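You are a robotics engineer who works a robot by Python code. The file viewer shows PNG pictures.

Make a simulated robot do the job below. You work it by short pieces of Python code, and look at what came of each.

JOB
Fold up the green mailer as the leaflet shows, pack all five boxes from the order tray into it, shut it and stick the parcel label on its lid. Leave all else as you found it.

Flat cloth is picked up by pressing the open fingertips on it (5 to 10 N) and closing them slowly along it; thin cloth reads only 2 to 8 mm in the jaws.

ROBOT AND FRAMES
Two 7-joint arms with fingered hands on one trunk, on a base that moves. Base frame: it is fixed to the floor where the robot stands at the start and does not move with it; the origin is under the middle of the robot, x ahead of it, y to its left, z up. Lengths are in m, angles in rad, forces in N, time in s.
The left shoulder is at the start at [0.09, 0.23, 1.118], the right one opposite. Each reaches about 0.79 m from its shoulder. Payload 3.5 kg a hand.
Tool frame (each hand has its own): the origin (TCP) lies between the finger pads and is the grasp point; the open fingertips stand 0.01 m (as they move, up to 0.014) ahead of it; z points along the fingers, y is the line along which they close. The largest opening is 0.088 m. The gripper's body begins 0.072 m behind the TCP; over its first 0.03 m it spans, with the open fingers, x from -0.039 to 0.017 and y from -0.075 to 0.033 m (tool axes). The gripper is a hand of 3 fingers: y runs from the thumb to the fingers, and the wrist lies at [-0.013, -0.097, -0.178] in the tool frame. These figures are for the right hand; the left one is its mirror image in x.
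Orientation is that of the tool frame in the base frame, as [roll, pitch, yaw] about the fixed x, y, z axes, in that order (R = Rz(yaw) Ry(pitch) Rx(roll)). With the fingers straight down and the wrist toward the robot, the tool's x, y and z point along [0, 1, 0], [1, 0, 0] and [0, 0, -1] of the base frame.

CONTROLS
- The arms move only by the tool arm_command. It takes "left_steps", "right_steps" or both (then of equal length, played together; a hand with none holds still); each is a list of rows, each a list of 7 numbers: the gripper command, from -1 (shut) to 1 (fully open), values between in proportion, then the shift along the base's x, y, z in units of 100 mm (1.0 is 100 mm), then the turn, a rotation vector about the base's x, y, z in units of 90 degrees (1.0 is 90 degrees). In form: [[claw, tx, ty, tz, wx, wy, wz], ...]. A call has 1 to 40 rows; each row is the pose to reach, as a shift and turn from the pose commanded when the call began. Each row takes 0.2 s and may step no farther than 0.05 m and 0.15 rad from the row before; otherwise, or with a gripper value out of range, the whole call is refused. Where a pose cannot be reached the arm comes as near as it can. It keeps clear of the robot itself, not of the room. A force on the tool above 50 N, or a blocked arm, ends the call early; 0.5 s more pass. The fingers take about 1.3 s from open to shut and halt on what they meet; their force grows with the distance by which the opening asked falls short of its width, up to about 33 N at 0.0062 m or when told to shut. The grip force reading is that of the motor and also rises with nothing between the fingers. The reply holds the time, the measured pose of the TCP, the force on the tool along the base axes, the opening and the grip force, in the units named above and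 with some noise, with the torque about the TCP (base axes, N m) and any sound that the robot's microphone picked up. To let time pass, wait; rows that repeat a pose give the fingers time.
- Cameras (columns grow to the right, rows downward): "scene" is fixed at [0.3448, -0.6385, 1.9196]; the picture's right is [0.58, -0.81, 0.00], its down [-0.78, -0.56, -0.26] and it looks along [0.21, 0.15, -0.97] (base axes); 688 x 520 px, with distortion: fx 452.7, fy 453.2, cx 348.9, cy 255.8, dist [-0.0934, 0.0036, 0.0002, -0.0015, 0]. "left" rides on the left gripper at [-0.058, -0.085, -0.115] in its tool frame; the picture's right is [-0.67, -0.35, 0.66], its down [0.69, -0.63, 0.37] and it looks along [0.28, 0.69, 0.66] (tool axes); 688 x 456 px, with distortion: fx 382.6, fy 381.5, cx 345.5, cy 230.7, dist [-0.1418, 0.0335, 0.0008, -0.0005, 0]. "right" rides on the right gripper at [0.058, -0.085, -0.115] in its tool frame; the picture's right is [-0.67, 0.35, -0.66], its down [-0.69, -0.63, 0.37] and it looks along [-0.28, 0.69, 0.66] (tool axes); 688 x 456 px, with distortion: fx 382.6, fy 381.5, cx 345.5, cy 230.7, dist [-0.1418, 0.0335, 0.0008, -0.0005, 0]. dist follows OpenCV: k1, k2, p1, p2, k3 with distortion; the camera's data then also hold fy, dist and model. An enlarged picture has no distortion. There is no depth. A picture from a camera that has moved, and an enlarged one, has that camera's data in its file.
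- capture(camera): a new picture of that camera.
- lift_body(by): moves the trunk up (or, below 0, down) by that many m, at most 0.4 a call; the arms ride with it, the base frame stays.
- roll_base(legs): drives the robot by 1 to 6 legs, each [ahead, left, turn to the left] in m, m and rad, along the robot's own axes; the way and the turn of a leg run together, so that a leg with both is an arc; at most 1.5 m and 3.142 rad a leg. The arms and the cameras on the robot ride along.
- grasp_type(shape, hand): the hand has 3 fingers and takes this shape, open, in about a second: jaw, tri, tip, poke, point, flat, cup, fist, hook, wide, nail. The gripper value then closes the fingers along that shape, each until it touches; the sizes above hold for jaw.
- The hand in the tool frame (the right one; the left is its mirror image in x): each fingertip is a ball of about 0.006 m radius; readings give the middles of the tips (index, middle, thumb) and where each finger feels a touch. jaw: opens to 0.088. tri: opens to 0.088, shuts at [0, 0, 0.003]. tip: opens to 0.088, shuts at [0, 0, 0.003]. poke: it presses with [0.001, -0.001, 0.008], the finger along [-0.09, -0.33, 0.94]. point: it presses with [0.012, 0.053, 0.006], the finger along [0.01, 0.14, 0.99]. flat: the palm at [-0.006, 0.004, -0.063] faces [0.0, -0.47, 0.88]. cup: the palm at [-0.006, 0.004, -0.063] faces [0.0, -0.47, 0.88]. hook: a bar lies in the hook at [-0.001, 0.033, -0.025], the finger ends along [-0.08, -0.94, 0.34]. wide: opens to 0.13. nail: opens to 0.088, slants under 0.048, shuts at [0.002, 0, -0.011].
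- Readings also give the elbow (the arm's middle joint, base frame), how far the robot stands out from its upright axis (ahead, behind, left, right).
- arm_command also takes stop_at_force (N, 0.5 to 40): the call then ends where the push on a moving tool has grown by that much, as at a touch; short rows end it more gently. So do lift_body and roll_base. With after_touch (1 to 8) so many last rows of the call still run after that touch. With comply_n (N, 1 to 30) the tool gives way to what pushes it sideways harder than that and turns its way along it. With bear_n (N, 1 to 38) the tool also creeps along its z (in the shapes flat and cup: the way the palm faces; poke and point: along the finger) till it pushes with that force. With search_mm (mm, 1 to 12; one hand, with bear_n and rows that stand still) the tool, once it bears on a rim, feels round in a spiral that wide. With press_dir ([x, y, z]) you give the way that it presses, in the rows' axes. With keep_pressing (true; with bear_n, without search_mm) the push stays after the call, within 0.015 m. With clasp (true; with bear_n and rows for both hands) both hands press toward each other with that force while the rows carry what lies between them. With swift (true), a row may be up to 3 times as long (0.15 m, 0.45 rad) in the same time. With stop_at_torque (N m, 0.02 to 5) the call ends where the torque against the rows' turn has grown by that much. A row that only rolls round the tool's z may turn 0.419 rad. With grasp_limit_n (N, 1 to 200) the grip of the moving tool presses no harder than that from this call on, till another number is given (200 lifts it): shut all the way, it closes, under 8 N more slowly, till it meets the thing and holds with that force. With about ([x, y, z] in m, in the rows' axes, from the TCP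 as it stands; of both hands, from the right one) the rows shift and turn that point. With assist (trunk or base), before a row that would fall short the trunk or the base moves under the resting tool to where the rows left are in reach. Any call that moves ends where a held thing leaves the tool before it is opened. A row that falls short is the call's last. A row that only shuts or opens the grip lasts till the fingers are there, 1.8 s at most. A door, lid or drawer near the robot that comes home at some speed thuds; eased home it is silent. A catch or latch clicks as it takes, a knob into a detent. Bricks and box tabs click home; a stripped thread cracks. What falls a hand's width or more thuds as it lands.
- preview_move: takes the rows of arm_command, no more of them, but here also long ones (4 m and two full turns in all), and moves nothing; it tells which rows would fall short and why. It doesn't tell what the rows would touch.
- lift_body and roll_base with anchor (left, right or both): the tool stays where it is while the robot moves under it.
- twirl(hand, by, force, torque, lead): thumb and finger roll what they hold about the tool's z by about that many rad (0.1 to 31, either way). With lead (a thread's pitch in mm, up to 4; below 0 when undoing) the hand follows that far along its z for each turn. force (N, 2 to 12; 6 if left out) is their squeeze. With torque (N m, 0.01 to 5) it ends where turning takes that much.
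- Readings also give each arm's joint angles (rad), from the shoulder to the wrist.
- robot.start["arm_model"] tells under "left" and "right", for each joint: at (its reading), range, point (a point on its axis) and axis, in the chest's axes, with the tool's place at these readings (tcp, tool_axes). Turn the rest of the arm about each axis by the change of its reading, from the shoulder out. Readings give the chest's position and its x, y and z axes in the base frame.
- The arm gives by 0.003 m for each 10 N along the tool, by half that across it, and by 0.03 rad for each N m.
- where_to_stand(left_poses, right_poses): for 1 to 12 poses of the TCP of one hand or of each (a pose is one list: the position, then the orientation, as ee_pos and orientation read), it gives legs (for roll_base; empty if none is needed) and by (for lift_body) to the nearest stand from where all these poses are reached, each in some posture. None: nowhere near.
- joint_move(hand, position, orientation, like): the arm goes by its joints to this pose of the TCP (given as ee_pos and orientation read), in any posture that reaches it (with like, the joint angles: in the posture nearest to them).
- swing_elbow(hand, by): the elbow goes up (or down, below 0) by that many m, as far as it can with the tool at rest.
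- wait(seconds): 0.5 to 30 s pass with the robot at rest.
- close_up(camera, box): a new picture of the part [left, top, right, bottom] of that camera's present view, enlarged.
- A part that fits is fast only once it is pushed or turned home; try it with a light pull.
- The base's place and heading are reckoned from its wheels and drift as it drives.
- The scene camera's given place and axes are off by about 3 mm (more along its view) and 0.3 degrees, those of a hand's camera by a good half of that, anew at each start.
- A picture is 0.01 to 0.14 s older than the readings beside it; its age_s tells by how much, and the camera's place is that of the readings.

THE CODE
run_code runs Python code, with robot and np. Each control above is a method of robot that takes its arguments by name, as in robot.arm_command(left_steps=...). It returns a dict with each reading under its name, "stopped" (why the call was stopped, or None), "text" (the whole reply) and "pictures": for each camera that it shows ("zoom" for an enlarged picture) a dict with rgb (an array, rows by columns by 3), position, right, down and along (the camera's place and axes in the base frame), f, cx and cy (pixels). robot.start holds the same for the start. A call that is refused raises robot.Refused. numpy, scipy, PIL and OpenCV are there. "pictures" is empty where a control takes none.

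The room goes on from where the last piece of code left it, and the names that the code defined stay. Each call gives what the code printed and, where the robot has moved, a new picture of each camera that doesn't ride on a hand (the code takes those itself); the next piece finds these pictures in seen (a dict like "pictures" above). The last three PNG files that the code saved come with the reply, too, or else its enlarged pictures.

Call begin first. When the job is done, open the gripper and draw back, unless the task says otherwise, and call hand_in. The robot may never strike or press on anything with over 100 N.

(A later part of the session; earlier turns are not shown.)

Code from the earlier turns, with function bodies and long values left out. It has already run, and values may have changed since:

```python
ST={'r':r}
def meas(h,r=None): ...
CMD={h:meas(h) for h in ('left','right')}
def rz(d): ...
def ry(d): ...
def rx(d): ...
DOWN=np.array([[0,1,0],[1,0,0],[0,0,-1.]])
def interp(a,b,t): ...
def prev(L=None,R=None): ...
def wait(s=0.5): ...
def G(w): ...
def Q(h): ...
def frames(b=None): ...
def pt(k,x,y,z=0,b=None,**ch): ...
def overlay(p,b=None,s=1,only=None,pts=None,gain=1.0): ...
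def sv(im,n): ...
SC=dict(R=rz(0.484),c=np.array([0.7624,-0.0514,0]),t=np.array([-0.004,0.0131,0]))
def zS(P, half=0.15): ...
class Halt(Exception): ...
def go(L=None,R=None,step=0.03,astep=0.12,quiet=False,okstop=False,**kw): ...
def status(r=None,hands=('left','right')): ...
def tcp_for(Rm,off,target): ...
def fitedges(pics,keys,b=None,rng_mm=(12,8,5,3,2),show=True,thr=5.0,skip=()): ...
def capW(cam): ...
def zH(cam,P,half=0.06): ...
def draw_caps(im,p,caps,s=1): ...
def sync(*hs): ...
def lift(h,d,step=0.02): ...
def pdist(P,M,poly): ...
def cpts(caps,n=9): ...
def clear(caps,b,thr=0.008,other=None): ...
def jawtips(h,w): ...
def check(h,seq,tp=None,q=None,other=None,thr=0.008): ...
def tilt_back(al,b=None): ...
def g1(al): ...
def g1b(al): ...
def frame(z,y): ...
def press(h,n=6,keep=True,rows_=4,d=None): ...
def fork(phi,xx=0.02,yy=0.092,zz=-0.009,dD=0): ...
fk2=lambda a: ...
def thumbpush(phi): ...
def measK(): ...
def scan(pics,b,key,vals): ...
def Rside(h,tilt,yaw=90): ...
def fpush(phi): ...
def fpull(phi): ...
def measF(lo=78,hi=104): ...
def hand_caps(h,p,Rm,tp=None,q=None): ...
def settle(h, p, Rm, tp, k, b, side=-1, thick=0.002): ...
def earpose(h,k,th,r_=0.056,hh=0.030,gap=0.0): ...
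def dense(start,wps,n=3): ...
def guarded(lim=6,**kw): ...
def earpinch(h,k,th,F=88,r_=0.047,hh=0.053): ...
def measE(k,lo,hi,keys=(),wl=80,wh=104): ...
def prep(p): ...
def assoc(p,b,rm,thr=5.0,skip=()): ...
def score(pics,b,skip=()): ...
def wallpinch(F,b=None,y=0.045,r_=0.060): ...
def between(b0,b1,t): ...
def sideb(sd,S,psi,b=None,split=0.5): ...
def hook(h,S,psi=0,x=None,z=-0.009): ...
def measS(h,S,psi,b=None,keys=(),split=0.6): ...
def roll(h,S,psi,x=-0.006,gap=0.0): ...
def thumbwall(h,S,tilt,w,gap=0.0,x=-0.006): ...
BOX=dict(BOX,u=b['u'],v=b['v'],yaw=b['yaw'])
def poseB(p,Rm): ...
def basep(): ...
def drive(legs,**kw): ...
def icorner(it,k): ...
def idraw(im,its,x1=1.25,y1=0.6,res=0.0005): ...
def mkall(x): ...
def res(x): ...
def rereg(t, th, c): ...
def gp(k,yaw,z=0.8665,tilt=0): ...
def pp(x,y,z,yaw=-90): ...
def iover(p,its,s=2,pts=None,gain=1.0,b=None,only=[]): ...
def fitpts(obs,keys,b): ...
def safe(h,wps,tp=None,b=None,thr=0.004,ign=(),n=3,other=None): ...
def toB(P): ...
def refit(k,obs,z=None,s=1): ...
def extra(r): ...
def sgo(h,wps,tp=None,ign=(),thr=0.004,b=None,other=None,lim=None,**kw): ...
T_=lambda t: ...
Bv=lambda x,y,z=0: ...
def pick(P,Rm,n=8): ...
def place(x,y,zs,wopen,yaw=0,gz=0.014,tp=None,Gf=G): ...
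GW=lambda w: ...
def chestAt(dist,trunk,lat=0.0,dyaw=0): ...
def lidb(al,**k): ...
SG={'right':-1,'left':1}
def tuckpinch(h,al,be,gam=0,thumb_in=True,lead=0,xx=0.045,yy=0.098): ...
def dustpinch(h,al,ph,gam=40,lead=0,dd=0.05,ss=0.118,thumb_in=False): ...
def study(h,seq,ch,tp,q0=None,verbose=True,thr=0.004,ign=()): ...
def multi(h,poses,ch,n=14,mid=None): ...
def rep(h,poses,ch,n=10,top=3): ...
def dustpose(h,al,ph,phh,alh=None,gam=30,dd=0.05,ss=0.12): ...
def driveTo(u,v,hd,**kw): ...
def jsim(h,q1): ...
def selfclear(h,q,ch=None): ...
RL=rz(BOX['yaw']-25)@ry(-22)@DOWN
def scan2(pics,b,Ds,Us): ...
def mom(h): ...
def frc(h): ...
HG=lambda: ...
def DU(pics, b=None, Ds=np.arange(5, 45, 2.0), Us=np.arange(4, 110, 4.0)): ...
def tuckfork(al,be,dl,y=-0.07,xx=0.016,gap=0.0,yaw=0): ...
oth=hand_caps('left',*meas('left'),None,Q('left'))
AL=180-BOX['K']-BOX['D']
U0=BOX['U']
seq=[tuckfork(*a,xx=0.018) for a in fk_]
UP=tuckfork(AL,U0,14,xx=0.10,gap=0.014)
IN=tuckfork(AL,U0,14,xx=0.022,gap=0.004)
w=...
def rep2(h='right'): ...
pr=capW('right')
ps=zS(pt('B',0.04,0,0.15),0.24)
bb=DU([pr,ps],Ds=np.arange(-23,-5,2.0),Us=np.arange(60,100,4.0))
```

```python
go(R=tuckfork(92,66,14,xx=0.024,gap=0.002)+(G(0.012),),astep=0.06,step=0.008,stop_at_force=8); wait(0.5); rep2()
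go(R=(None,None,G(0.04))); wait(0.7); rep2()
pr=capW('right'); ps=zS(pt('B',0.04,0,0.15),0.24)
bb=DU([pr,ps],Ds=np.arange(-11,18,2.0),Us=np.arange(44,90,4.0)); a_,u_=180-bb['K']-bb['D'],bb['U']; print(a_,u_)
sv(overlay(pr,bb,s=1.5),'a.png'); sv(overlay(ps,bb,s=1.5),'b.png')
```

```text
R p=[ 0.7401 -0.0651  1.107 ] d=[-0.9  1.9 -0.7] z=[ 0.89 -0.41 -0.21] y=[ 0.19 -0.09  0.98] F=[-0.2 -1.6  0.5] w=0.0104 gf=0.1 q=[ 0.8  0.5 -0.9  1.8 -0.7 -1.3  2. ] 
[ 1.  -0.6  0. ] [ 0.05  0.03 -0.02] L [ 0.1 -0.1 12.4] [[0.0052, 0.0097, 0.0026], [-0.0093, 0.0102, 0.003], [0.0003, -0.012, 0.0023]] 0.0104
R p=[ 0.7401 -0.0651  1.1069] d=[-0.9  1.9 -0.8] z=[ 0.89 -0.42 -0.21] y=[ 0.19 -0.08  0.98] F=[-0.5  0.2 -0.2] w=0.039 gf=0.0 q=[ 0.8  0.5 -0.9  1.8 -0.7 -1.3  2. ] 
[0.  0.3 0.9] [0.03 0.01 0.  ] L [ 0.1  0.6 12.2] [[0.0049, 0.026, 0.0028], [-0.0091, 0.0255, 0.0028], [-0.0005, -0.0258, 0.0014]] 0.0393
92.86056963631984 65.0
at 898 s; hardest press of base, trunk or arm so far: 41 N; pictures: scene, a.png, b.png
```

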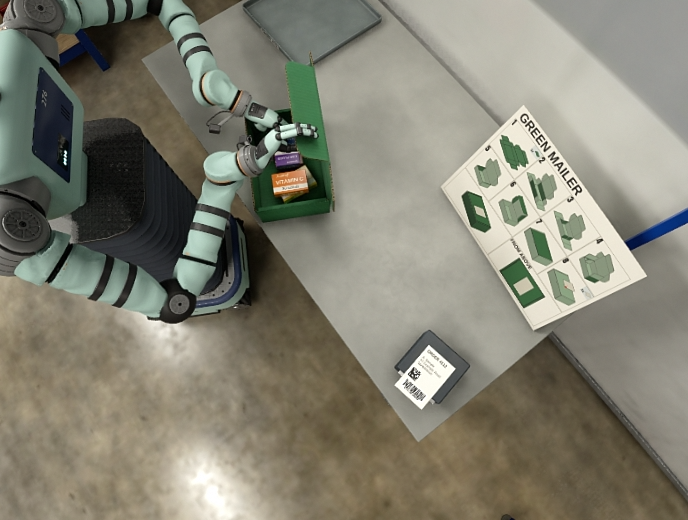

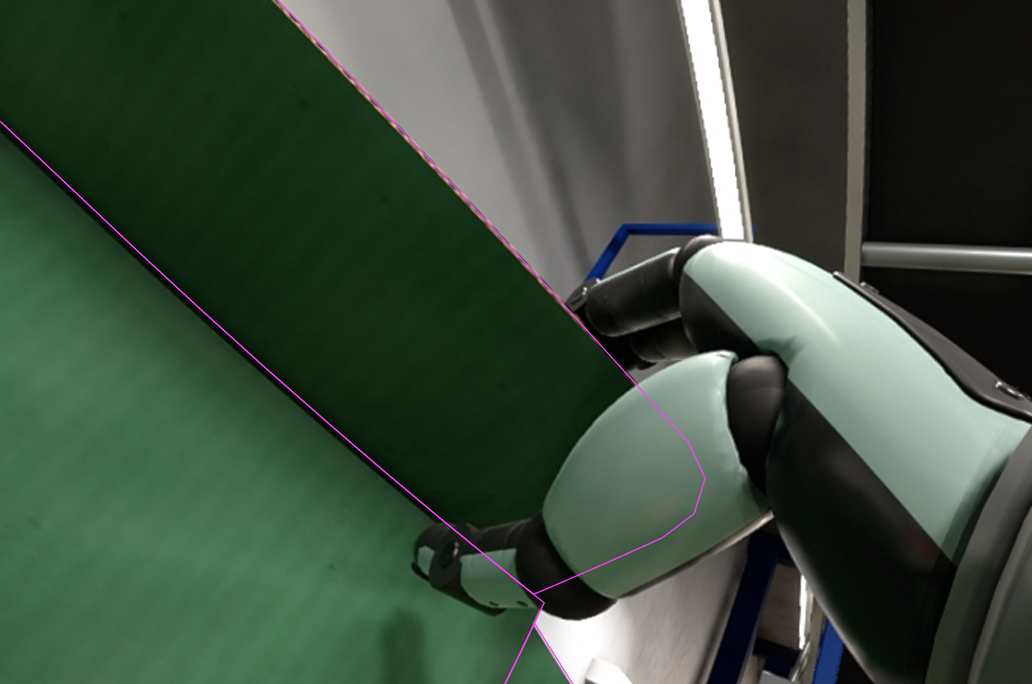

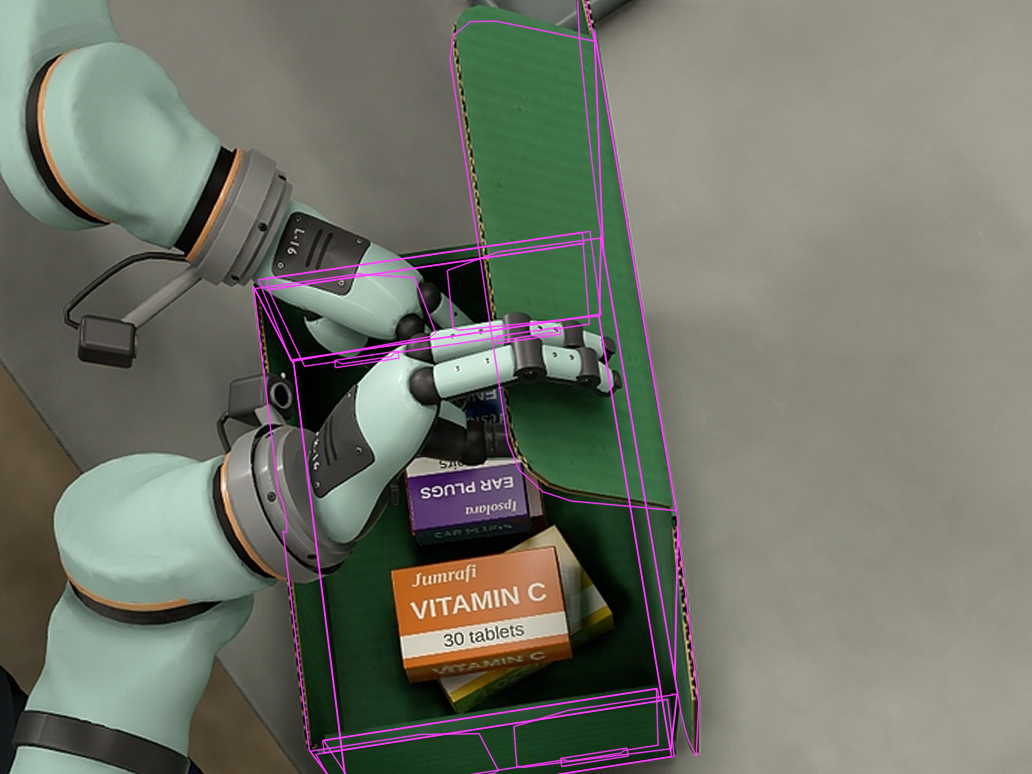

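```python
BOX.update(D=bb['D'],U=65.0)
xu=frames(BOX)['U'][:3,0]
sgo('right',[(CMD['right'][0]+xu*0.07,CMD['right'][1])],other=oth,thr=0.002,lim=4)
wait(0.5); pr=capW('right'); pl=capW('left'); ps=zS(pt('B',0.04,0,0.15),0.24)
bb=fitedges([pr,pl,ps],['u','v','yaw','K','D','U','DL','DR'],BOX,rng_mm=(6,5,3,2)); BOX.update(bb); AL=180-BOX['K']-BOX['D']; print(AL)
def dustfork(h,al,ph,dl,el=28,xx=0.022,ss=0.098,gap=0.0,back=0):
    k='DL' if h=='left' else 'DR'; b=lidb(al,**{k:ph}); Fr=frames(b); M=Fr[k][:3,:3]; sd=Fr['D'][:3,0]
    z0=-M[:,0]*np.cos(np.radians(el))-sd*np.sin(np.radians(el)); y0=-M[:,2]; c,s_=np.cos(np.radians(dl)),np.sin(np.radians(dl))
    Rm=frame(c*z0+s_*y0,c*y0-s_*z0)
    return tcp_for(Rm,[0,-0.010,0.002],pt(k,xx,-SG[h]*ss,0.006+gap,b=b)-z0*back),Rm
dks=[(AL,2,20),(AL,12,24),(AL,25,25),(AL,40,25),(AL,55,24),(AL,68,23)]
for el in (25,35):
    seq=[dustfork('right',*a,el=el) for a in dks]
    print(el); q=check('right',[('pre',dustfork('right',AL,2,14,el=el,gap=0.004,back=0.08),BOX)]+[(a[1:],p,lidb(a[0],DR=a[1])) for a,p in zip(dks,seq)],tp=jawtips('right',0.008),other=oth,thr=0.006,q=[0.8,0.9,-0.7,1.8,1.2,-0.6,1.0])
```

```text
R p=[ 0.6858 -0.0397  1.1406] d=[0.7 0.8 0.1] z=[ 0.89 -0.41 -0.21] y=[ 0.19 -0.09  0.98] F=[-0.3  0.1 -0.7] w=0.0393 gf=0.0 q=[ 0.7  0.5 -0.9  2.1 -0.6 -1.5  1.8] 
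{'u': 0.7086, 'v': 0.028, 'yaw': -25.8, 'K': 85.7, 'D': 1.5, 'U': 60.2, 'DL': -4.0, 'DR': 1.1} n 354 med mm 0.44
92.83227816670077
25
pre [ 0.697 -0.208  1.064] q [ 0.7  1.1 -0.6  1.6  1.5 -0.5  1.1]  {}
(2, 20) [ 0.732 -0.145  1.031] q [ 0.6  0.8 -0.5  1.7  0.8 -0.6  1.6]  {'f0p-DR': 1, 'f0d-DR': 4, 'f1d-DR': 5, 'td-DR': -1}
(12, 24) [ 0.727 -0.143  1.031] q [ 0.5  0.5 -0.3  1.8  0.4 -0.9  1.9]  {'f0p-DR': -1, 'f0d-DR': 4, 'f1p-DR': 5, 'f1d-DR': 4, 'td-DR': -1}
(25, 25) [ 0.722 -0.139  1.032] q [ 0.4  0.3 -0.3  1.9  0.1 -1.1  2. ]  {'f0p-DR': -2, 'f0d-DR': 3, 'f1p-DR': 4, 'f1d-DR': 4, 'td-DR': -1}
(40, 25) [ 0.718 -0.134  1.032] q [ 0.4  0.  -0.3  1.9 -0.3 -1.3  2.2]  {'f0p-DR': -2, 'f0d-DR': 3, 'f1p-DR': 4, 'f1d-DR': 4, 'td-DR': -1}
(55, 24) [ 0.715 -0.127  1.032] q [ 0.4 -0.1 -0.3  1.8 -0.6 -1.4  2.4]  {'f0p-DR': -1, 'f0d-DR': 4, 'f1p-DR': 5, 'f1d-DR': 4, 'td-DR': -1}
(68, 23) [ 0.715 -0.121  1.032] q [ 0.5 -0.3 -0.2  1.6 -0.8 -1.6  2.5]  {'f0p-DR': 0, 'f0d-DR': 4, 'f1p-DR': 5, 'f1d-DR': 4, 'td-DR': -1}
35
pre [ 0.701 -0.201  1.077] q [ 0.7  1.1 -0.6  1.7  1.4 -0.7  1.3]  {}
(2, 20) [ 0.732 -0.145  1.032] q [ 0.7  0.8 -0.5  1.7  0.8 -0.7  1.6]  {'palm-DR': 5, 'f0p-DR': 2, 'f0d-DR': 4, 'f1p-DR': 5, 'f1d-DR': 5, 'td-DR': -1}
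(12, 24) [ 0.727 -0.143  1.032] q [ 0.6  0.6 -0.4  1.8  0.4 -1.   1.9]  {'f0p-DR': 0, 'f0d-DR': 4, 'f1p-DR': 3, 'f1d-DR': 4, 'td-DR': -1}
(25, 25) [ 0.722 -0.139  1.032] q [ 0.5  0.4 -0.4  1.9  0.2 -1.3  2.1]  {'f0p-DR': -1, 'f0d-DR': 3, 'f1p-DR': 2, 'f1d-DR': 4, 'td-DR': -1}
(40, 25) [ 0.718 -0.133  1.033] q [ 0.5  0.2 -0.4  1.9 -0.1 -1.6  2.3]  {'f0p-DR': -1, 'f0d-DR': 3, 'f1p-DR': 2, 'f1d-DR': 4, 'td-DR': -1}
(55, 24) [ 0.716 -0.127  1.033] q [ 0.6  0.  -0.4  1.8 -0.3 -1.8  2.4]  {'f0p-DR': 0, 'f0d-DR': 4, 'f1p-DR': 3, 'f1d-DR': 4, 'td-DR': -1}
(68, 23) [ 0.715 -0.121  1.033] q [ 0.6 -0.1 -0.4  1.6 -0.4 -1.9  2.6]  {'f0p-DR': 1, 'f0d-DR': 4, 'f1p-DR': 3, 'f1d-DR': 4, 'td-DR': -1}
at 902 s; hardest press of base, trunk or arm so far: 41 N; pictures: scene, 1072_zoom.png
```

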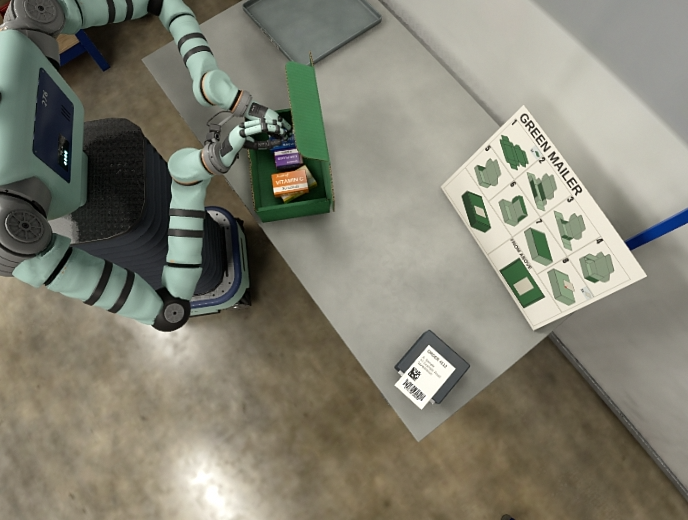

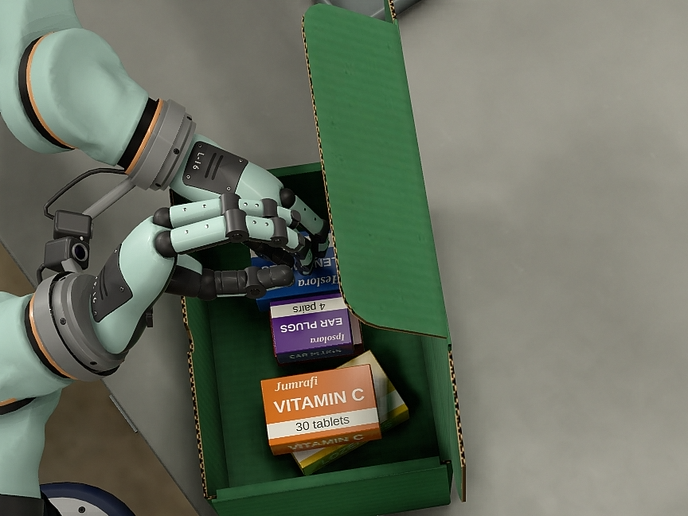

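```python
EL=30
seq=[dustfork('right',*a,el=EL) for a in dks]
PRE=dustfork('right',AL,1,14,el=EL,gap=0.004,back=0.085); IN=dustfork('right',AL,1,14,el=EL,gap=0.004,back=0.004)
w=[(pt('B',-0.02,-0.15,0.28),rz(BOX['yaw']+20)@ry(-62)@DOWN),(pt('B',0.0,-0.22,0.26),interp((np.zeros(3),rz(BOX['yaw']+20)@ry(-62)@DOWN),(np.zeros(3),PRE[1]),0.6)[1]),PRE+(G(0.035),)]
prev(R=[x[:2] for x in w]+[IN]+seq)
sgo('right',w,other=oth,thr=0.008)
print(safe('right',[IN],tp=jawtips('right',0.035),thr=0.002))
wait(0.5); pr=capW('right'); sv(overlay(pr,s=1.5),'a.png')
prev(R=[IN]+seq)
```

```text
every row is in reach
right fingertips at the last pose, as now bent (base frame): [[0.632, -0.353, 1.04], [0.625, -0.35, 1.028], [0.662, -0.313, 1.026]]
R p=[ 0.6981 -0.2079  1.0712] d=[-0.2  1.6 -2.1] z=[ 0.57  0.65 -0.5 ] y=[ 0.78 -0.63  0.07] F=[0.6 0.6 0.4] w=0.0346 gf=0.0 q=[ 1.3  1.3 -1.5  1.7  0.9 -0.   1.9] 
True
every row is in reach
right fingertips at the last pose, as now bent (base frame): [[0.633, -0.351, 1.039], [0.626, -0.349, 1.027], [0.661, -0.315, 1.026]]
at 907 s; hardest press of base, trunk or arm so far: 41 N; pictures: scene, a.png
```

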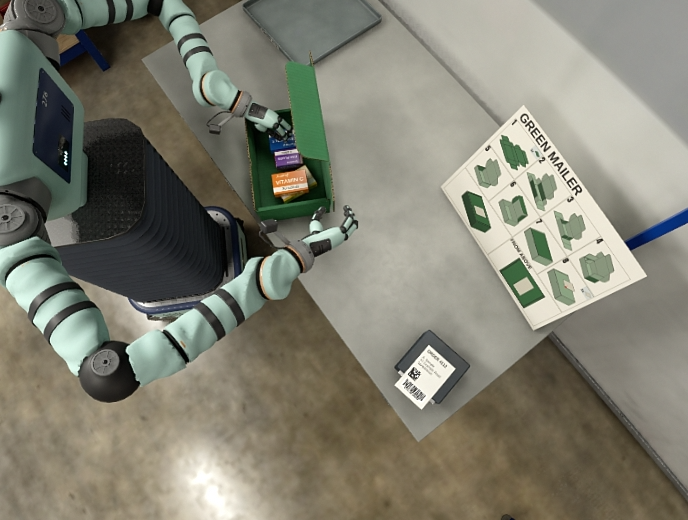

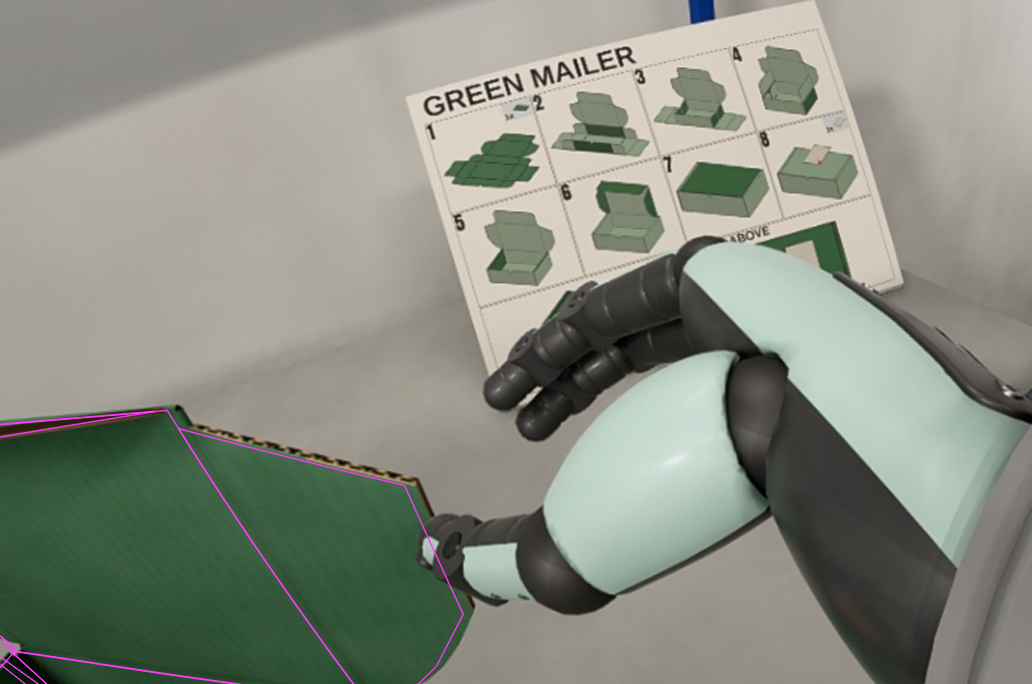

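```python
pl=capW('left'); bb=fitedges([pr,pl],['u','v','D','DR'],BOX,rng_mm=(6,5,3,2)); BOX.update(bb); AL=180-BOX['K']-BOX['D']
def dofork(h,phs=((2,20),(12,24),(25,25),(40,25),(55,24),(68,23))):
    K_='L' if h=='left' else 'R'; oh='right' if h=='left' else 'left'
    IN=dustfork(h,AL,1,14,el=EL,gap=0.004,back=0.004)
    guarded(4,**{K_:IN},quiet=True)
    for i,a in enumerate(phs):
        p=dustfork(h,AL,*a,el=EL)
        guarded(9,**{K_:p+(G(0.008),)},astep=0.05,step=0.004,quiet=True); wait(0.5)
        print(a,frc(h),mom(h),'other',frc(oh),np.round(Q(h),1),[l for l in ST['r']['text'].split('\n') if l.startswith(h+'_touch')])
        if np.linalg.norm(frc(h))>12: raise Halt('force')
dofork('right')
pr=capW('right'); pl=capW('left'); ps=zS(pt('B',0.04,0,0.15),0.24)
bb=scan([pr,ps,pl],BOX,'DR',np.arange(40,90,2.0)); bb=fitedges([pr,pl,ps],['u','v','yaw','D','DR'],bb,rng_mm=(6,5,3,2))
sv(overlay(pr,bb,s=1.5),'a.png'); sv(overlay(ps,bb,s=1.5),'b.png')
```

```text
{'u': 0.7086, 'v': 0.0233, 'D': 1.4, 'DR': 2.6} n 123 med mm 0.45
(2, 20) [-1.8  0.   0.1] [-0.01  0.1   0.1 ] other [ 0.5  0.9 11.9] [ 0.8  1.  -0.9  1.7  0.5 -0.5  2.1] ['right_touch: [[0.005, 0.0034, 0.0], [-0.0079, 0.0037, -0.0009], [0.0009, 0.0, -0.0004]]']
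(12, 24) [-0.8  0.2  1.7] [0.04 0.12 0.16] other [ 0.7 -0.2 12.7] [ 0.7  0.8 -0.7  1.9  0.3 -0.9  2.3] ['right_touch: [[0.0066, 0.0184, -0.0478], -, [0.0013, -0.0046, 0.003]]']
(25, 25) [ 0.3 -1.9  1.9] [0.07 0.07 0.1 ] other [ 0.1  0.1 13.3] [ 0.6  0.7 -0.6  1.9  0.2 -1.3  2.5] ['right_touch: [[0.0064, 0.0192, -0.0469], -, [-0.0004, -0.0058, 0.0045]]']
(40, 25) [-0.7  0.6  0.8] [0.04 0.05 0.16] other [ 0.5 -0.1 13.2] [ 0.6  0.4 -0.6  1.9  0.1 -1.6  2.6] ['right_touch: [[0.0074, 0.0195, -0.0477], -, [-0.0006, -0.0032, 0.0037]]']
(55, 24) [-0.4 -0.3  1.5] [0.05 0.03 0.11] other [ 1.2 -1.3  9.5] [ 0.6  0.2 -0.5  1.8 -0.1 -1.9  2.7] ['right_touch: [[0.0062, 0.0183, -0.0462], -, [0.0011, -0.0058, 0.0048]]']
(68, 23) [ 0.4 -0.4  1.4] [0.08 0.03 0.07] other [0.2 0.4 9.9] [ 0.6  0.  -0.5  1.6 -0.3 -2.   2.8] ['right_touch: [[0.0054, 0.0194, -0.0463], -, [0.0008, -0.0051, 0.0049]]']
{'u': 0.7091, 'v': 0.0254, 'yaw': -25.5, 'D': 2.4, 'DR': 61.4} n 318 med mm 0.52
at 924 s; hardest press of base, trunk or arm so far: 41 N; pictures: scene, a.png, b.png
```

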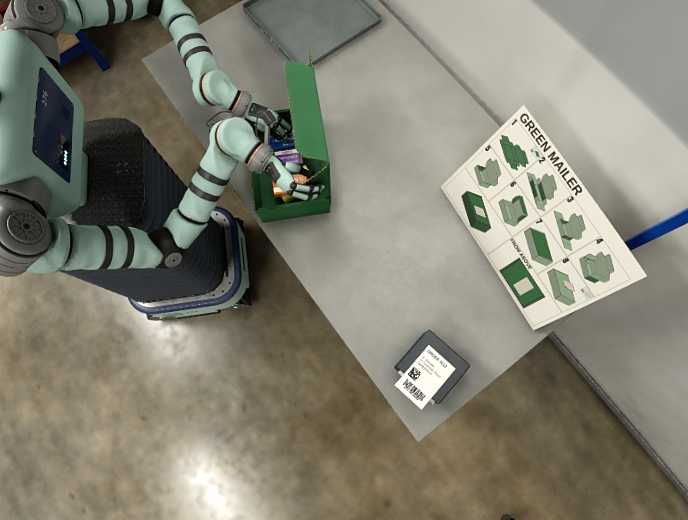

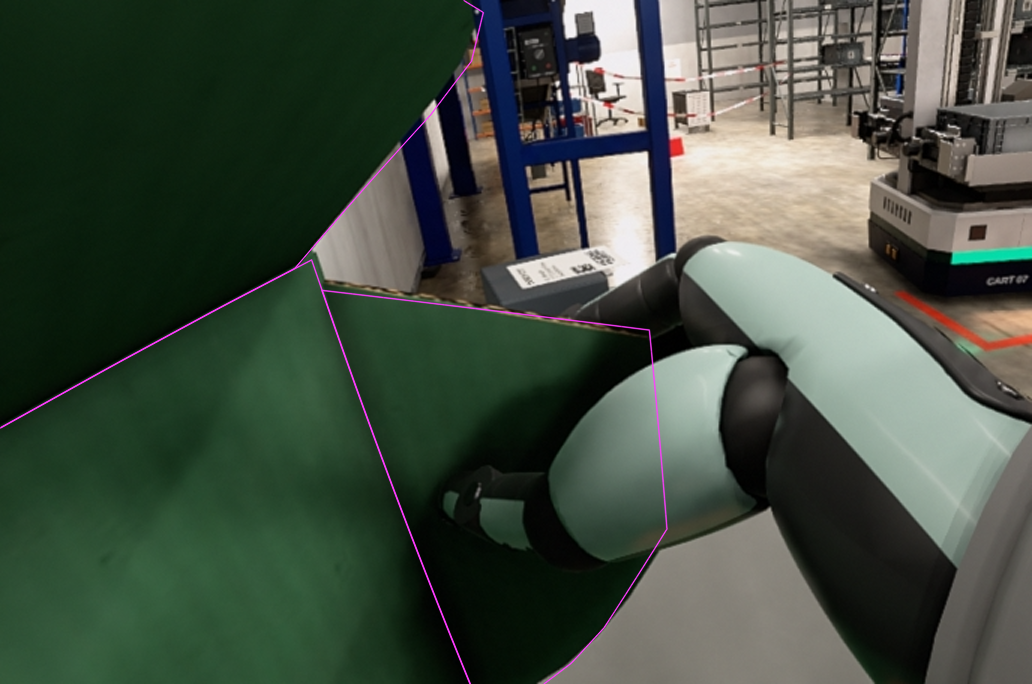

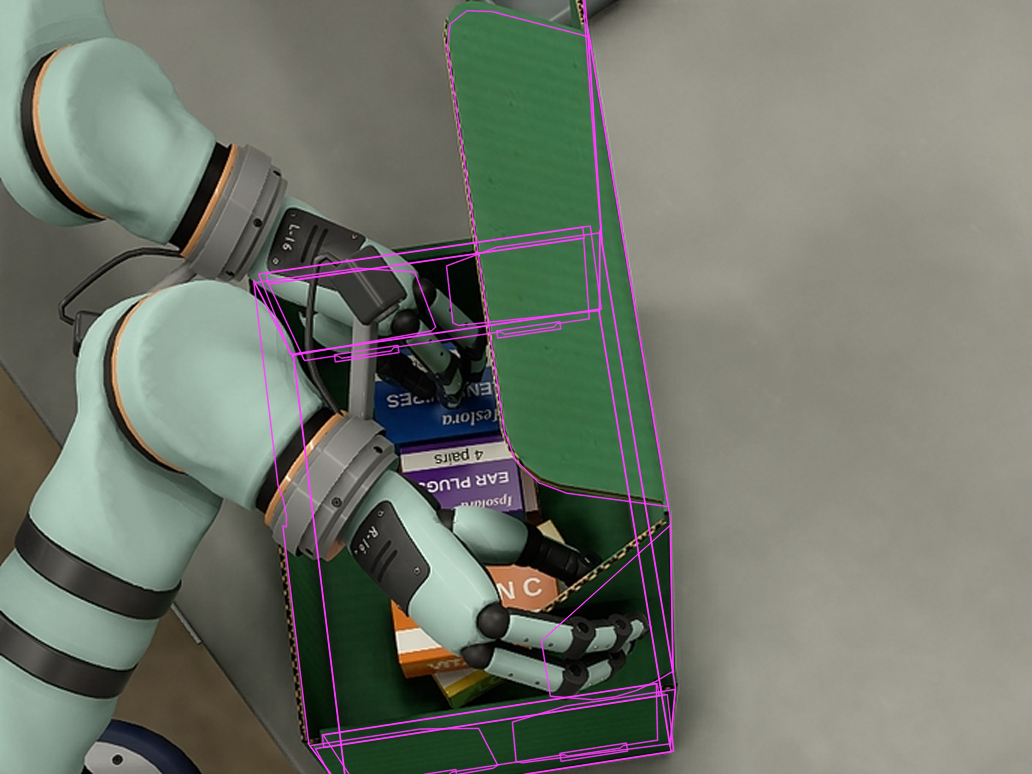

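```python
BOX.update(u=0.7088,v=0.0245,yaw=-25.6,D=2.0); AL=180-BOX['K']-BOX['D']
def finish(h):
    K_='L' if h=='left' else 'R'; k='DL' if h=='left' else 'DR'; Rm=CMD[h][1]
    f=lambda ph,dd,ss:(pt(k,dd,-SG[h]*ss,-0.001,**{k:ph})-Rm[:,2]*0.002,Rm)
    for a in [(72,0.038,0.107),(82,0.048,0.112),(93,0.05,0.113)]:
        guarded(8,**{K_:f(*a)+(G(0.005),)},step=0.004,quiet=True); wait(0.5); print(a,frc(h),mom(h),[l for l in ST['r']['text'].split('\n') if l.startswith(h+'_touch')])
    p1=capW(h); ps=zS(pt('B',0.04,0,0.15),0.24)
    bb=scan([p1,ps],BOX,k,np.arange(60,110,2.0)); print('held',bb[k]); sv(overlay(ps,bb,s=1),'c.png')
    go(**{K_:[f(78,0.055,0.116)+(G(0.012),),f(64,0.062,0.12)+(G(0.04),)]},step=0.004,quiet=True); wait(0.5)
    guarded(4,**{K_:(CMD[h][0]-Rm[:,2]*0.04,Rm)}); wait(0.5)
    p1=capW(h); ps=zS(pt('B',0.04,0,0.15),0.24)
    bb=scan([p1,ps],BOX,k,np.arange(30,90,2.0)); bb=fitedges([p1,ps],['u','v','yaw','D','U',k],bb,rng_mm=(6,5,3,2))
    sv(overlay(p1,bb,s=1.5),'a.png'); sv(overlay(ps,bb,s=1.5),'b.png'); return bb
bb=finish('right')
```

```text
(72, 0.038, 0.107) [ 0.6 -1.9  1.1] [ 0.04 -0.    0.03] ['right_touch: [[0.0064, 0.0169, -0.0323], -, -]']
(82, 0.048, 0.112) [ 1.1 -2.  -1.2] [-0.   -0.01  0.  ] ['right_touch: [[0.0063, 0.0041, 0.0021], [-0.0092, 0.0033, 0.0025], -]']
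(93, 0.05, 0.113) [ 0.9 -2.3 -1.8] [ 0.01  0.04 -0.02] ['right_touch: [[0.006, 0.0051, 0.0029], [-0.0073, 0.0026, 0.0029], -]']
held 88.0
R p=[ 0.6499 -0.1071  1.0733] d=[ 0.9 -0.2 -0.7] z=[ 0.75 -0.43 -0.51] y=[-0.39 -0.9   0.2 ] F=[-0.1 -0.1  0.5] w=0.0399 gf=0.0 q=[ 0.5 -0.  -0.5  2.  -0.3 -2.2  2.7] 
{'u': 0.7092, 'v': 0.029, 'yaw': -25.6, 'D': 3.0, 'U': 61.8, 'DR': 58.9} n 281 med mm 0.41
at 935 s; hardest press of base, trunk or arm so far: 41 N; pictures: scene, c.png, a.png, b.png
```

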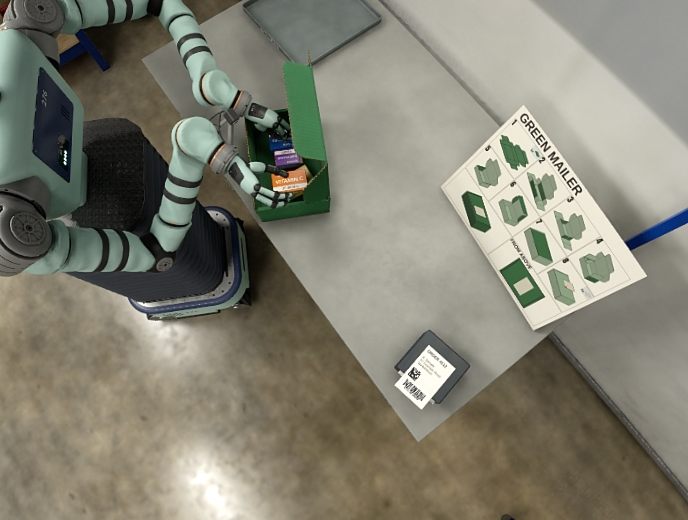

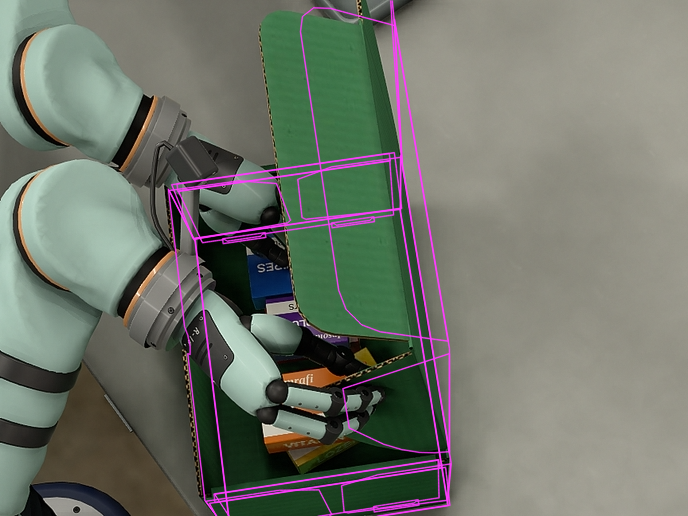

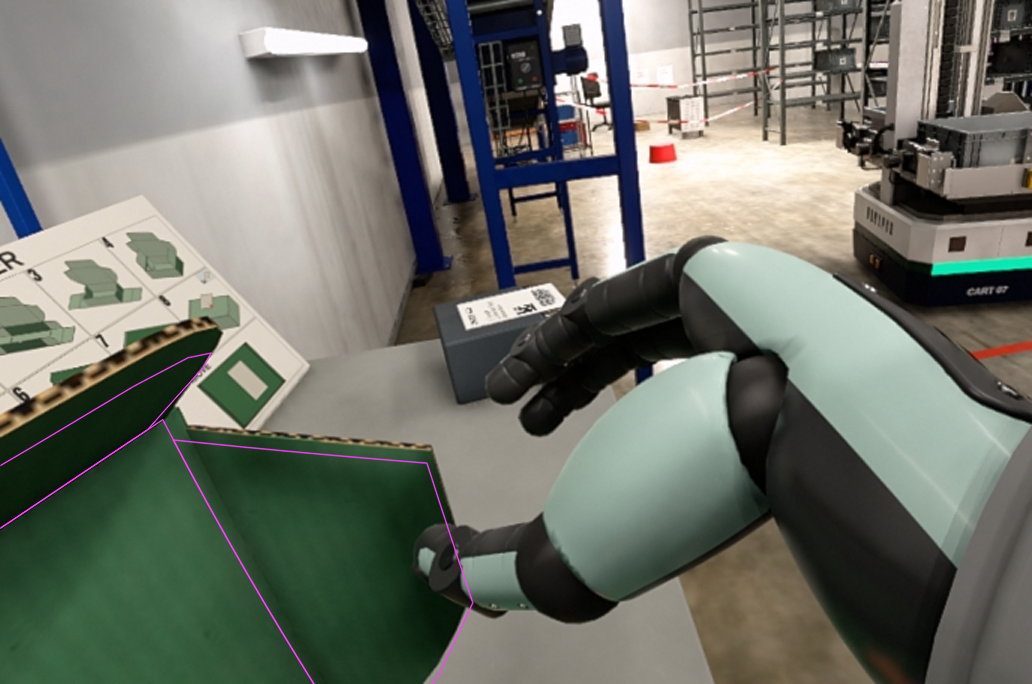

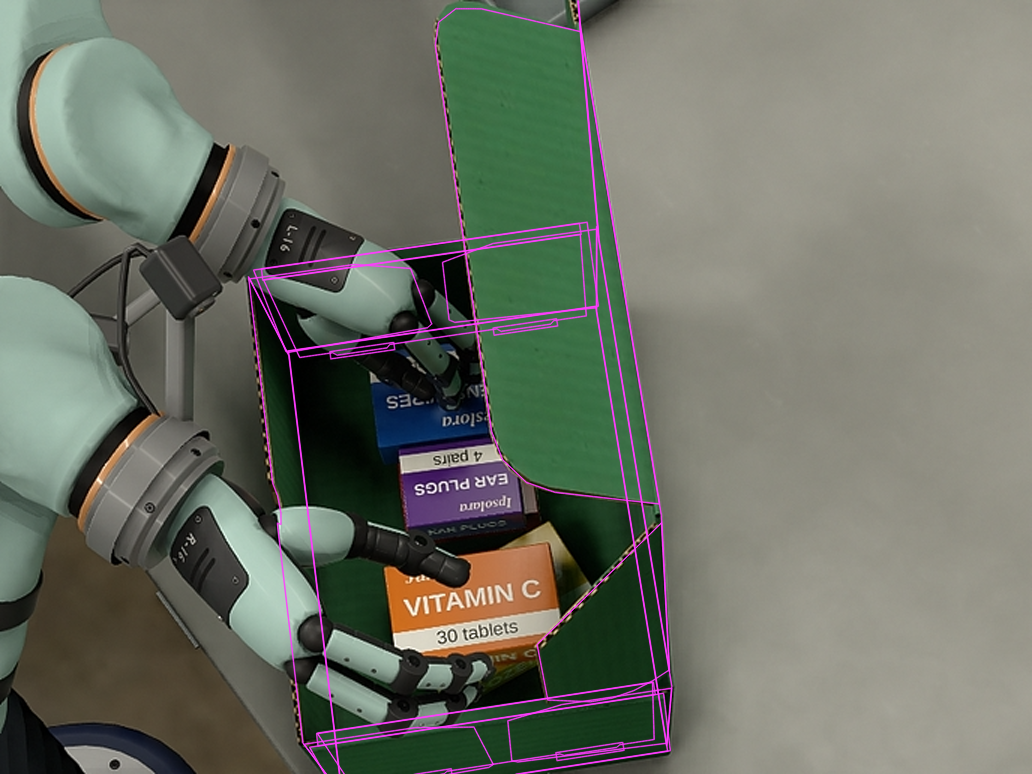

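```python
SC['t']=SC['t']+np.array([0,-0.004,0]); BOX.update(D=3.0,U=61.0,DR=58.5); AL=180-BOX['K']-BOX['D']
lift('left',0.02)
othR=hand_caps('right',*meas('right'),None,Q('right'))
sgo('left',[(pt('B',-0.03,0.085,0.125),RL),(pt('B',-0.03,0.17,0.20),rz(BOX['yaw']-30)@ry(-45)@DOWN,G(0.035))],other=othR,thr=0.006)
oth=hand_caps('left',*meas('left'),None,Q('left'))
RR=rz(BOX['yaw']+25)@ry(-22)@DOWN; PRh=pt('B',-0.002,-0.05,0.0358+0.013)
w=[(pt('B',-0.02,-0.11,0.19),rz(BOX['yaw']+15)@ry(-40)@DOWN,G(0.02)),(pt('B',-0.03,-0.06,0.125),RR,G(0.006)),(PRh+[0,0,0.012],RR)]
sgo('right',w,tp=jawtips('right',0.02),thr=0.005,other=oth)
r=go(R=(PRh-[0,0,0.008],RR),step=0.005,stop_at_force=3); print(toB(meas('right')[0]))
press('right',12,d=[0,0,-1])
othR=hand_caps('right',*meas('right'),None,Q('right'))
PRE=dustfork('left',AL,0,14,el=EL,gap=0.004,back=0.085); IN=dustfork('left',AL,0,14,el=EL,gap=0.004,back=0.004)
w=[(pt('B',0.0,0.23,0.23),interp(CMD['left'],PRE,0.6)[1]),PRE+(G(0.035),)]
seq=[dustfork('left',AL,*a[1:],el=EL) for a in dks]
prev(L=[x[:2] for x in w]+[IN]+seq)
sgo('left',w,other=othR,thr=0.008)
check('left',[(a[1:],p,lidb(AL,DL=a[1])) for a,p in zip(dks,seq)],tp=jawtips('left',0.008),other=othR,thr=0.012)
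wait(0.5); pl=capW('left'); pr=capW('right'); bb=fitedges([pr,pl],['u','v','D','DL'],BOX,rng_mm=(6,5,3,2)); sv(overlay(pl,bb,s=1.5),'a.png')
```

```text
L p=[0.754  0.1881 1.0537] d=[-1.2 -2.6  0.7] z=[ 0.4  -0.58 -0.71] y=[ 0.4  -0.58  0.71] F=[ 0.8 -0.4 -0.6] w=0.0338 gf=0.0 q=[ 0.6  1.3 -0.8  2.3 -0.1 -0.7  1.7] 
R p=[ 0.685  -0.0178  0.9148] d=[-0.4  2.   1. ] z=[ 0.38 -0.01 -0.93] y=[ 0.93 -0.01  0.38] F=[ 0.2 -1.  -0.6] w=0.0062 gf=0.0 q=[ 0.9  0.8 -1.2  1.9  0.4 -1.1  1.6] 
  >> stopped in row 4 (right hand): the force on the tool changed by as much as was asked; the commanded pose now lies on the row's line, as far along as the tool got
R p=[ 0.6859 -0.0162  0.9055] d=[0. 0. 0.] z=[ 0.38 -0.01 -0.93] y=[ 0.93 -0.01  0.38] F=[-0.3 -0.2  0.9] w=0.0052 gf=0.0 q=[ 0.9  0.8 -1.2  1.9  0.3 -1.   1.6] touch: [-, -, [0.0026, -0.0121, 0.0095]]
[-0.003  -0.0466  0.0525]
R p=[ 0.6844 -0.0171  0.9012] d=[0. 0. 0.] z=[ 0.38 -0.   -0.93] y=[ 0.93 -0.01  0.38] F=[-2.4 -2.  11.8] w=0.0077 gf=0.0 q=[ 0.9  0.8 -1.2  1.9  0.3 -1.   1.6] touch: [-, -, [0.0033, -0.0076, 0.0087]]
every row is in reach
left fingertips at the last pose, as now bent (base frame): [[0.84, -0.134, 1.04], [0.837, -0.127, 1.028], [0.806, -0.164, 1.026]]
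L p=[0.8843 0.1799 1.0755] d=[-1.8 -1.9  2.2] z=[-0.16 -0.86 -0.49] y=[ 0.97 -0.23  0.09] F=[ 0.4  0.2 -0.7] w=0.0338 gf=0.1 q=[ 1.2  1.3 -1.3  1.7  0.9 -0.1  1.9] 
(2, 20) [0.856 0.115 1.031] q [ 0.7  0.9 -0.7  1.8  0.5 -0.6  2. ]  {'palm-DL': 7, 'f0p-DL': 1, 'f0d-DL': 4, 'f1p-DL': 6, 'f1d-DL': 5, 'tp-DL': 10, 'td-DL': -1}
(12, 24) [0.852 0.118 1.032] q [ 0.6  0.7 -0.6  1.9  0.3 -0.9  2.2]  {'palm-DL': 10, 'f0p-DL': -2, 'f0d-DL': 4, 'f1p-DL': 4, 'f1d-DL': 4, 'tp-DL': 11, 'td-DL': -1}
(25, 25) [0.845 0.119 1.032] q [ 0.5  0.5 -0.5  1.9  0.1 -1.3  2.4]  {'palm-DL': 10, 'f0p-DL': -2, 'f0d-DL': 3, 'f1p-DL': 3, 'f1d-DL': 4, 'tp-DL': 11, 'td-DL': -1}
(40, 25) [0.838 0.119 1.032] q [ 0.5  0.3 -0.5  1.9 -0.1 -1.6  2.5]  {'palm-DL': 10, 'f0p-DL': -2, 'f0d-DL': 3, 'f1p-DL': 3, 'f1d-DL': 4, 'tp-DL': 11, 'td-DL': -1}
(55, 24) [0.832 0.117 1.032] q [ 0.6  0.1 -0.5  1.8 -0.3 -1.8  2.6]  {'palm-DL': 10, 'f0p-DL': -2, 'f0d-DL': 4, 'f1p-DL': 4, 'f1d-DL': 4, 'tp-DL': 11, 'td-DL': -1}
(68, 23) [0.827 0.114 1.032] q [ 0.6 -0.1 -0.4  1.6 -0.4 -1.9  2.8]  {'palm-DL': 9, 'f0p-DL': -1, 'f0d-DL': 4, 'f1p-DL': 5, 'f1d-DL': 4, 'tp-DL': 11, 'td-DL': -1}
{'u': 0.7096, 'v': 0.0269, 'D': 3.1, 'DL': 0.5} n 98 med mm 0.36
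at 949 s; hardest press of base, trunk or arm so far: 41 N; pictures: scene, a.png
```

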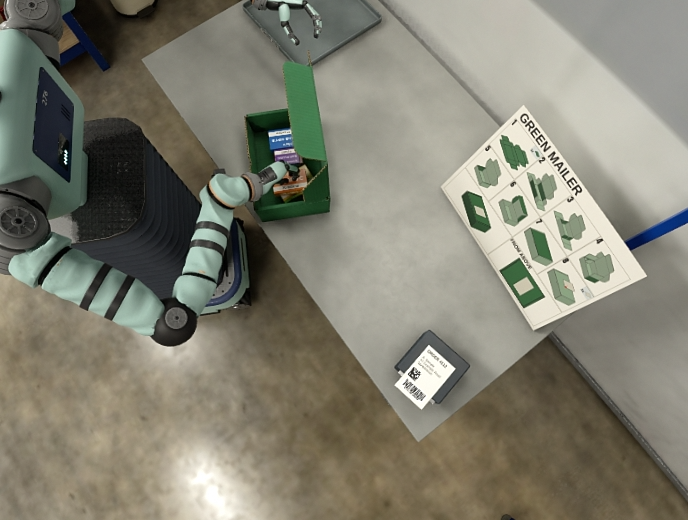

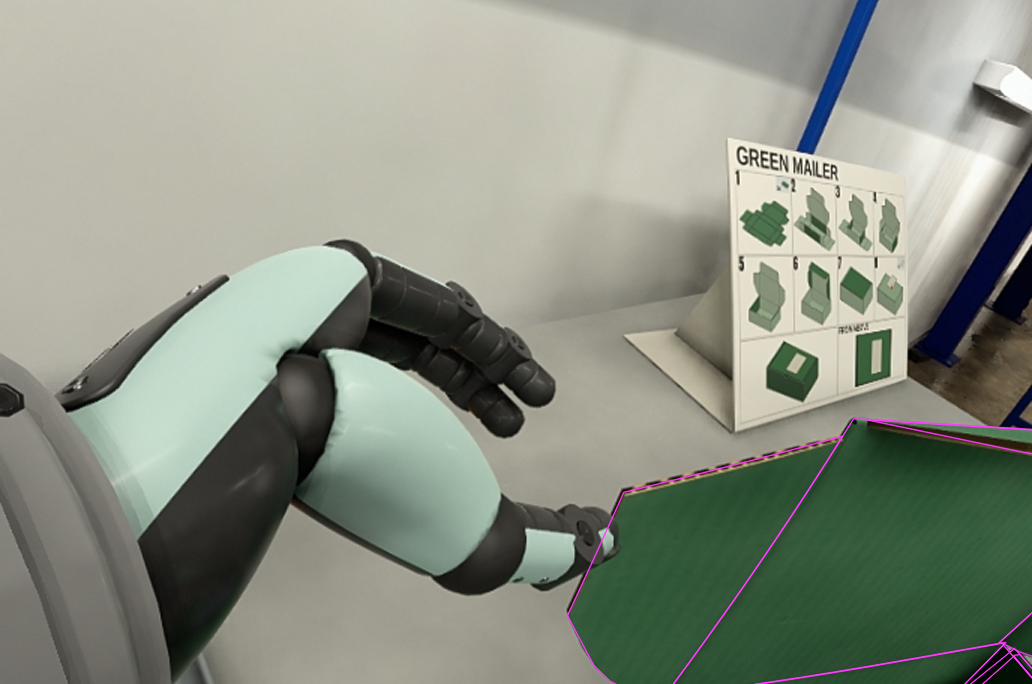

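```python
BOX.update(bb); AL=180-BOX['K']-BOX['D']
dofork('left')
bb=finish('left')
```

```text
(2, 20) [-1.  -1.1  1. ] [ 0.    0.07 -0.1 ] other [ 0.7  0.1 12.9] [ 0.8  1.  -0.8  1.8  0.5 -0.5  2.1] ['left_touch: [[-0.0057, 0.0029, 0.0012], [0.0082, 0.0014, 0.0], [-0.0007, -0.0017, 0.002]]']
(12, 24) [-0.3 -0.6  0.2] [ 0.    0.1  -0.09] other [ 2.4  0.6 11.6] [ 0.6  0.8 -0.6  1.9  0.3 -0.9  2.3] ['left_touch: [[-0.0057, 0.0185, -0.0467], -, [-0.0004, -0.0045, 0.0041]]']
(25, 25) [-0.6  0.2  0.4] [-0.03  0.14 -0.14] other [ 1.   1.  12.3] [ 0.6  0.6 -0.6  1.9  0.1 -1.3  2.4] ['left_touch: [[-0.0064, 0.0188, -0.0469], -, [0.0001, -0.0059, 0.0039]]']
(40, 25) [-1.7  0.7  1.6] [ 0.02  0.11 -0.14] other [-0.2  1.3 12.9] [ 0.6  0.3 -0.6  1.9 -0.  -1.6  2.6] ['left_touch: [[-0.006, 0.019, -0.0483], -, [0.0008, -0.0043, 0.004]]']
(55, 24) [-0.  -0.8  1. ] [-0.05  0.07 -0.13] other [ 0.1 -0.2 12.7] [ 0.6  0.1 -0.5  1.8 -0.2 -1.9  2.7] ['left_touch: [[-0.0061, 0.0192, -0.0458], -, [-0.0007, -0.0053, 0.0042]]']
(68, 23) [-1.4 -0.1  2.9] [-0.02  0.09 -0.07] other [ 1.   1.2 12.8] [ 0.6 -0.  -0.5  1.6 -0.3 -2.   2.8] ['left_touch: [[-0.0054, 0.0191, -0.0462], -, [-0.0001, -0.0051, 0.004]]']
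(72, 0.038, 0.107) [ 0.9  0.5 -0.7] [-0.01  0.04 -0.04] ['left_touch: [[-0.0057, 0.0179, -0.0342], [0.0098, 0.0036, 0.0014], [0.0, -0.0015, 0.005]]']
(82, 0.048, 0.112) [-0.5  2.3 -2. ] [-0.01  0.   -0.02] ['left_touch: [[-0.0045, 0.0047, 0.0016], [0.0084, 0.005, 0.0015], -]']
  >> stopped in row 1 (left hand): the held thing left the tool; the commanded pose is now the measured one
Traceback (most recent call last):
  File "code159", line 3, in <module>
    bb=finish('left')
  File "code157", line 6, in finish
    guarded(8,**{K_:f(*a)+(G(0.005),)},step=0.004,quiet=True); wait(0.5); print(a,frc(h),mom(h),[l for l in ST['r']['text'].split('\n') if l.startswith(h+'_touch')])
    ~~~~~~~^^^^^^^^^^^^^^^^^^^^^^^^^^^^^^^^^^^^^^^^^^^^^^^^^^
  File "code67", line 5, in guarded
    if r['stopped']: raise Halt(r['stopped'])
                     ^^^^^^^^^^^^^^^^^^^^^^^^
Halt: stopped in row 1 (left hand): the held thing left the tool; the commanded pose is now the measured one
at 971 s; hardest press of base, trunk or arm so far: 41 N; pictures: scene
```

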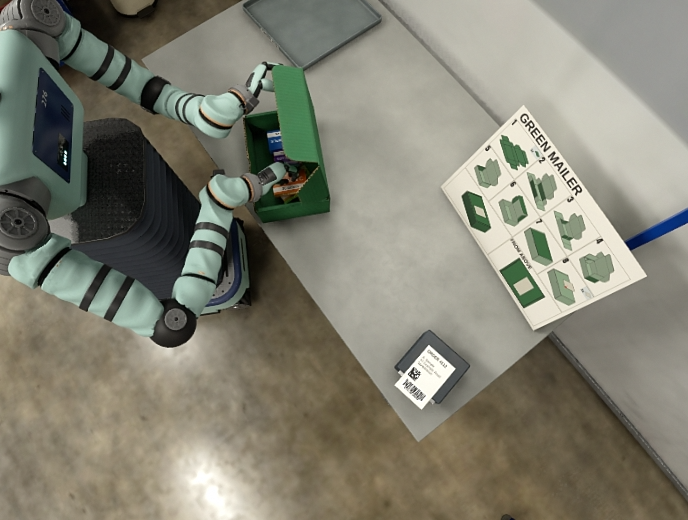

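```python
h='left';K_='L';k='DL';Rm=CMD[h][1]
f=lambda ph,dd,ss:(pt(k,dd,-SG[h]*ss,-0.001,**{k:ph})-Rm[:,2]*0.002,Rm)
guarded(8,L=f(93,0.05,0.113)+(G(0.008),),step=0.004); wait(0.5)
go(L=[f(78,0.055,0.116)+(G(0.012),),f(64,0.062,0.12)+(G(0.04),)],step=0.004,quiet=True,okstop=True); wait(0.5)
guarded(4,L=(CMD[h][0]-Rm[:,2]*0.045,Rm)); wait(0.5)
pl=capW(h); pr=capW('right'); ps=zS(pt('B',0.04,0,0.15),0.24)
bb=scan([pl,pr,ps],BOX,'D',np.arange(0,20,1.0)); bb=scan([pl,ps],bb,k,np.arange(30,90,2.0)); bb=fitedges([pl,pr,ps],['u','v','yaw','D','U','DL','DR'],bb,rng_mm=(6,5,3,2))
sv(overlay(pl,bb,s=1.5),'a.png'); sv(overlay(ps,bb,s=1.5),'b.png'); sv(overlay(pr,bb,s=1),'c.png')
```

```text
L p=[0.7962 0.1164 1.0465] d=[-0.3  1.1  0.8] z=[ 0.82 -0.32 -0.48] y=[0.45 0.87 0.19] F=[ 2.2  1.9 -0.2] w=0.0084 gf=0.1 q=[ 0.6 -0.  -0.5  1.7 -0.3 -2.1  2.8] touch: [[-0.0058, 0.0075, 0.0032], [0.0099, 0.0058, 0.0019], -]
L p=[0.7662 0.1592 1.0745] d=[-1.8  0.6 -0.1] z=[ 0.82 -0.32 -0.48] y=[0.45 0.87 0.2 ] F=[-0.1 -0.   1.1] w=0.0388 gf=0.1 q=[ 0.5 -0.  -0.5  2.  -0.3 -2.2  2.7] 
{'u': 0.7072, 'v': 0.0251, 'yaw': -24.6, 'D': 4.4, 'U': 60.4, 'DL': 52.9, 'DR': 59.2} n 356 med mm 0.35
at 978 s; hardest press of base, trunk or arm so far: 41 N; pictures: scene, a.png, b.png, c.png
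```

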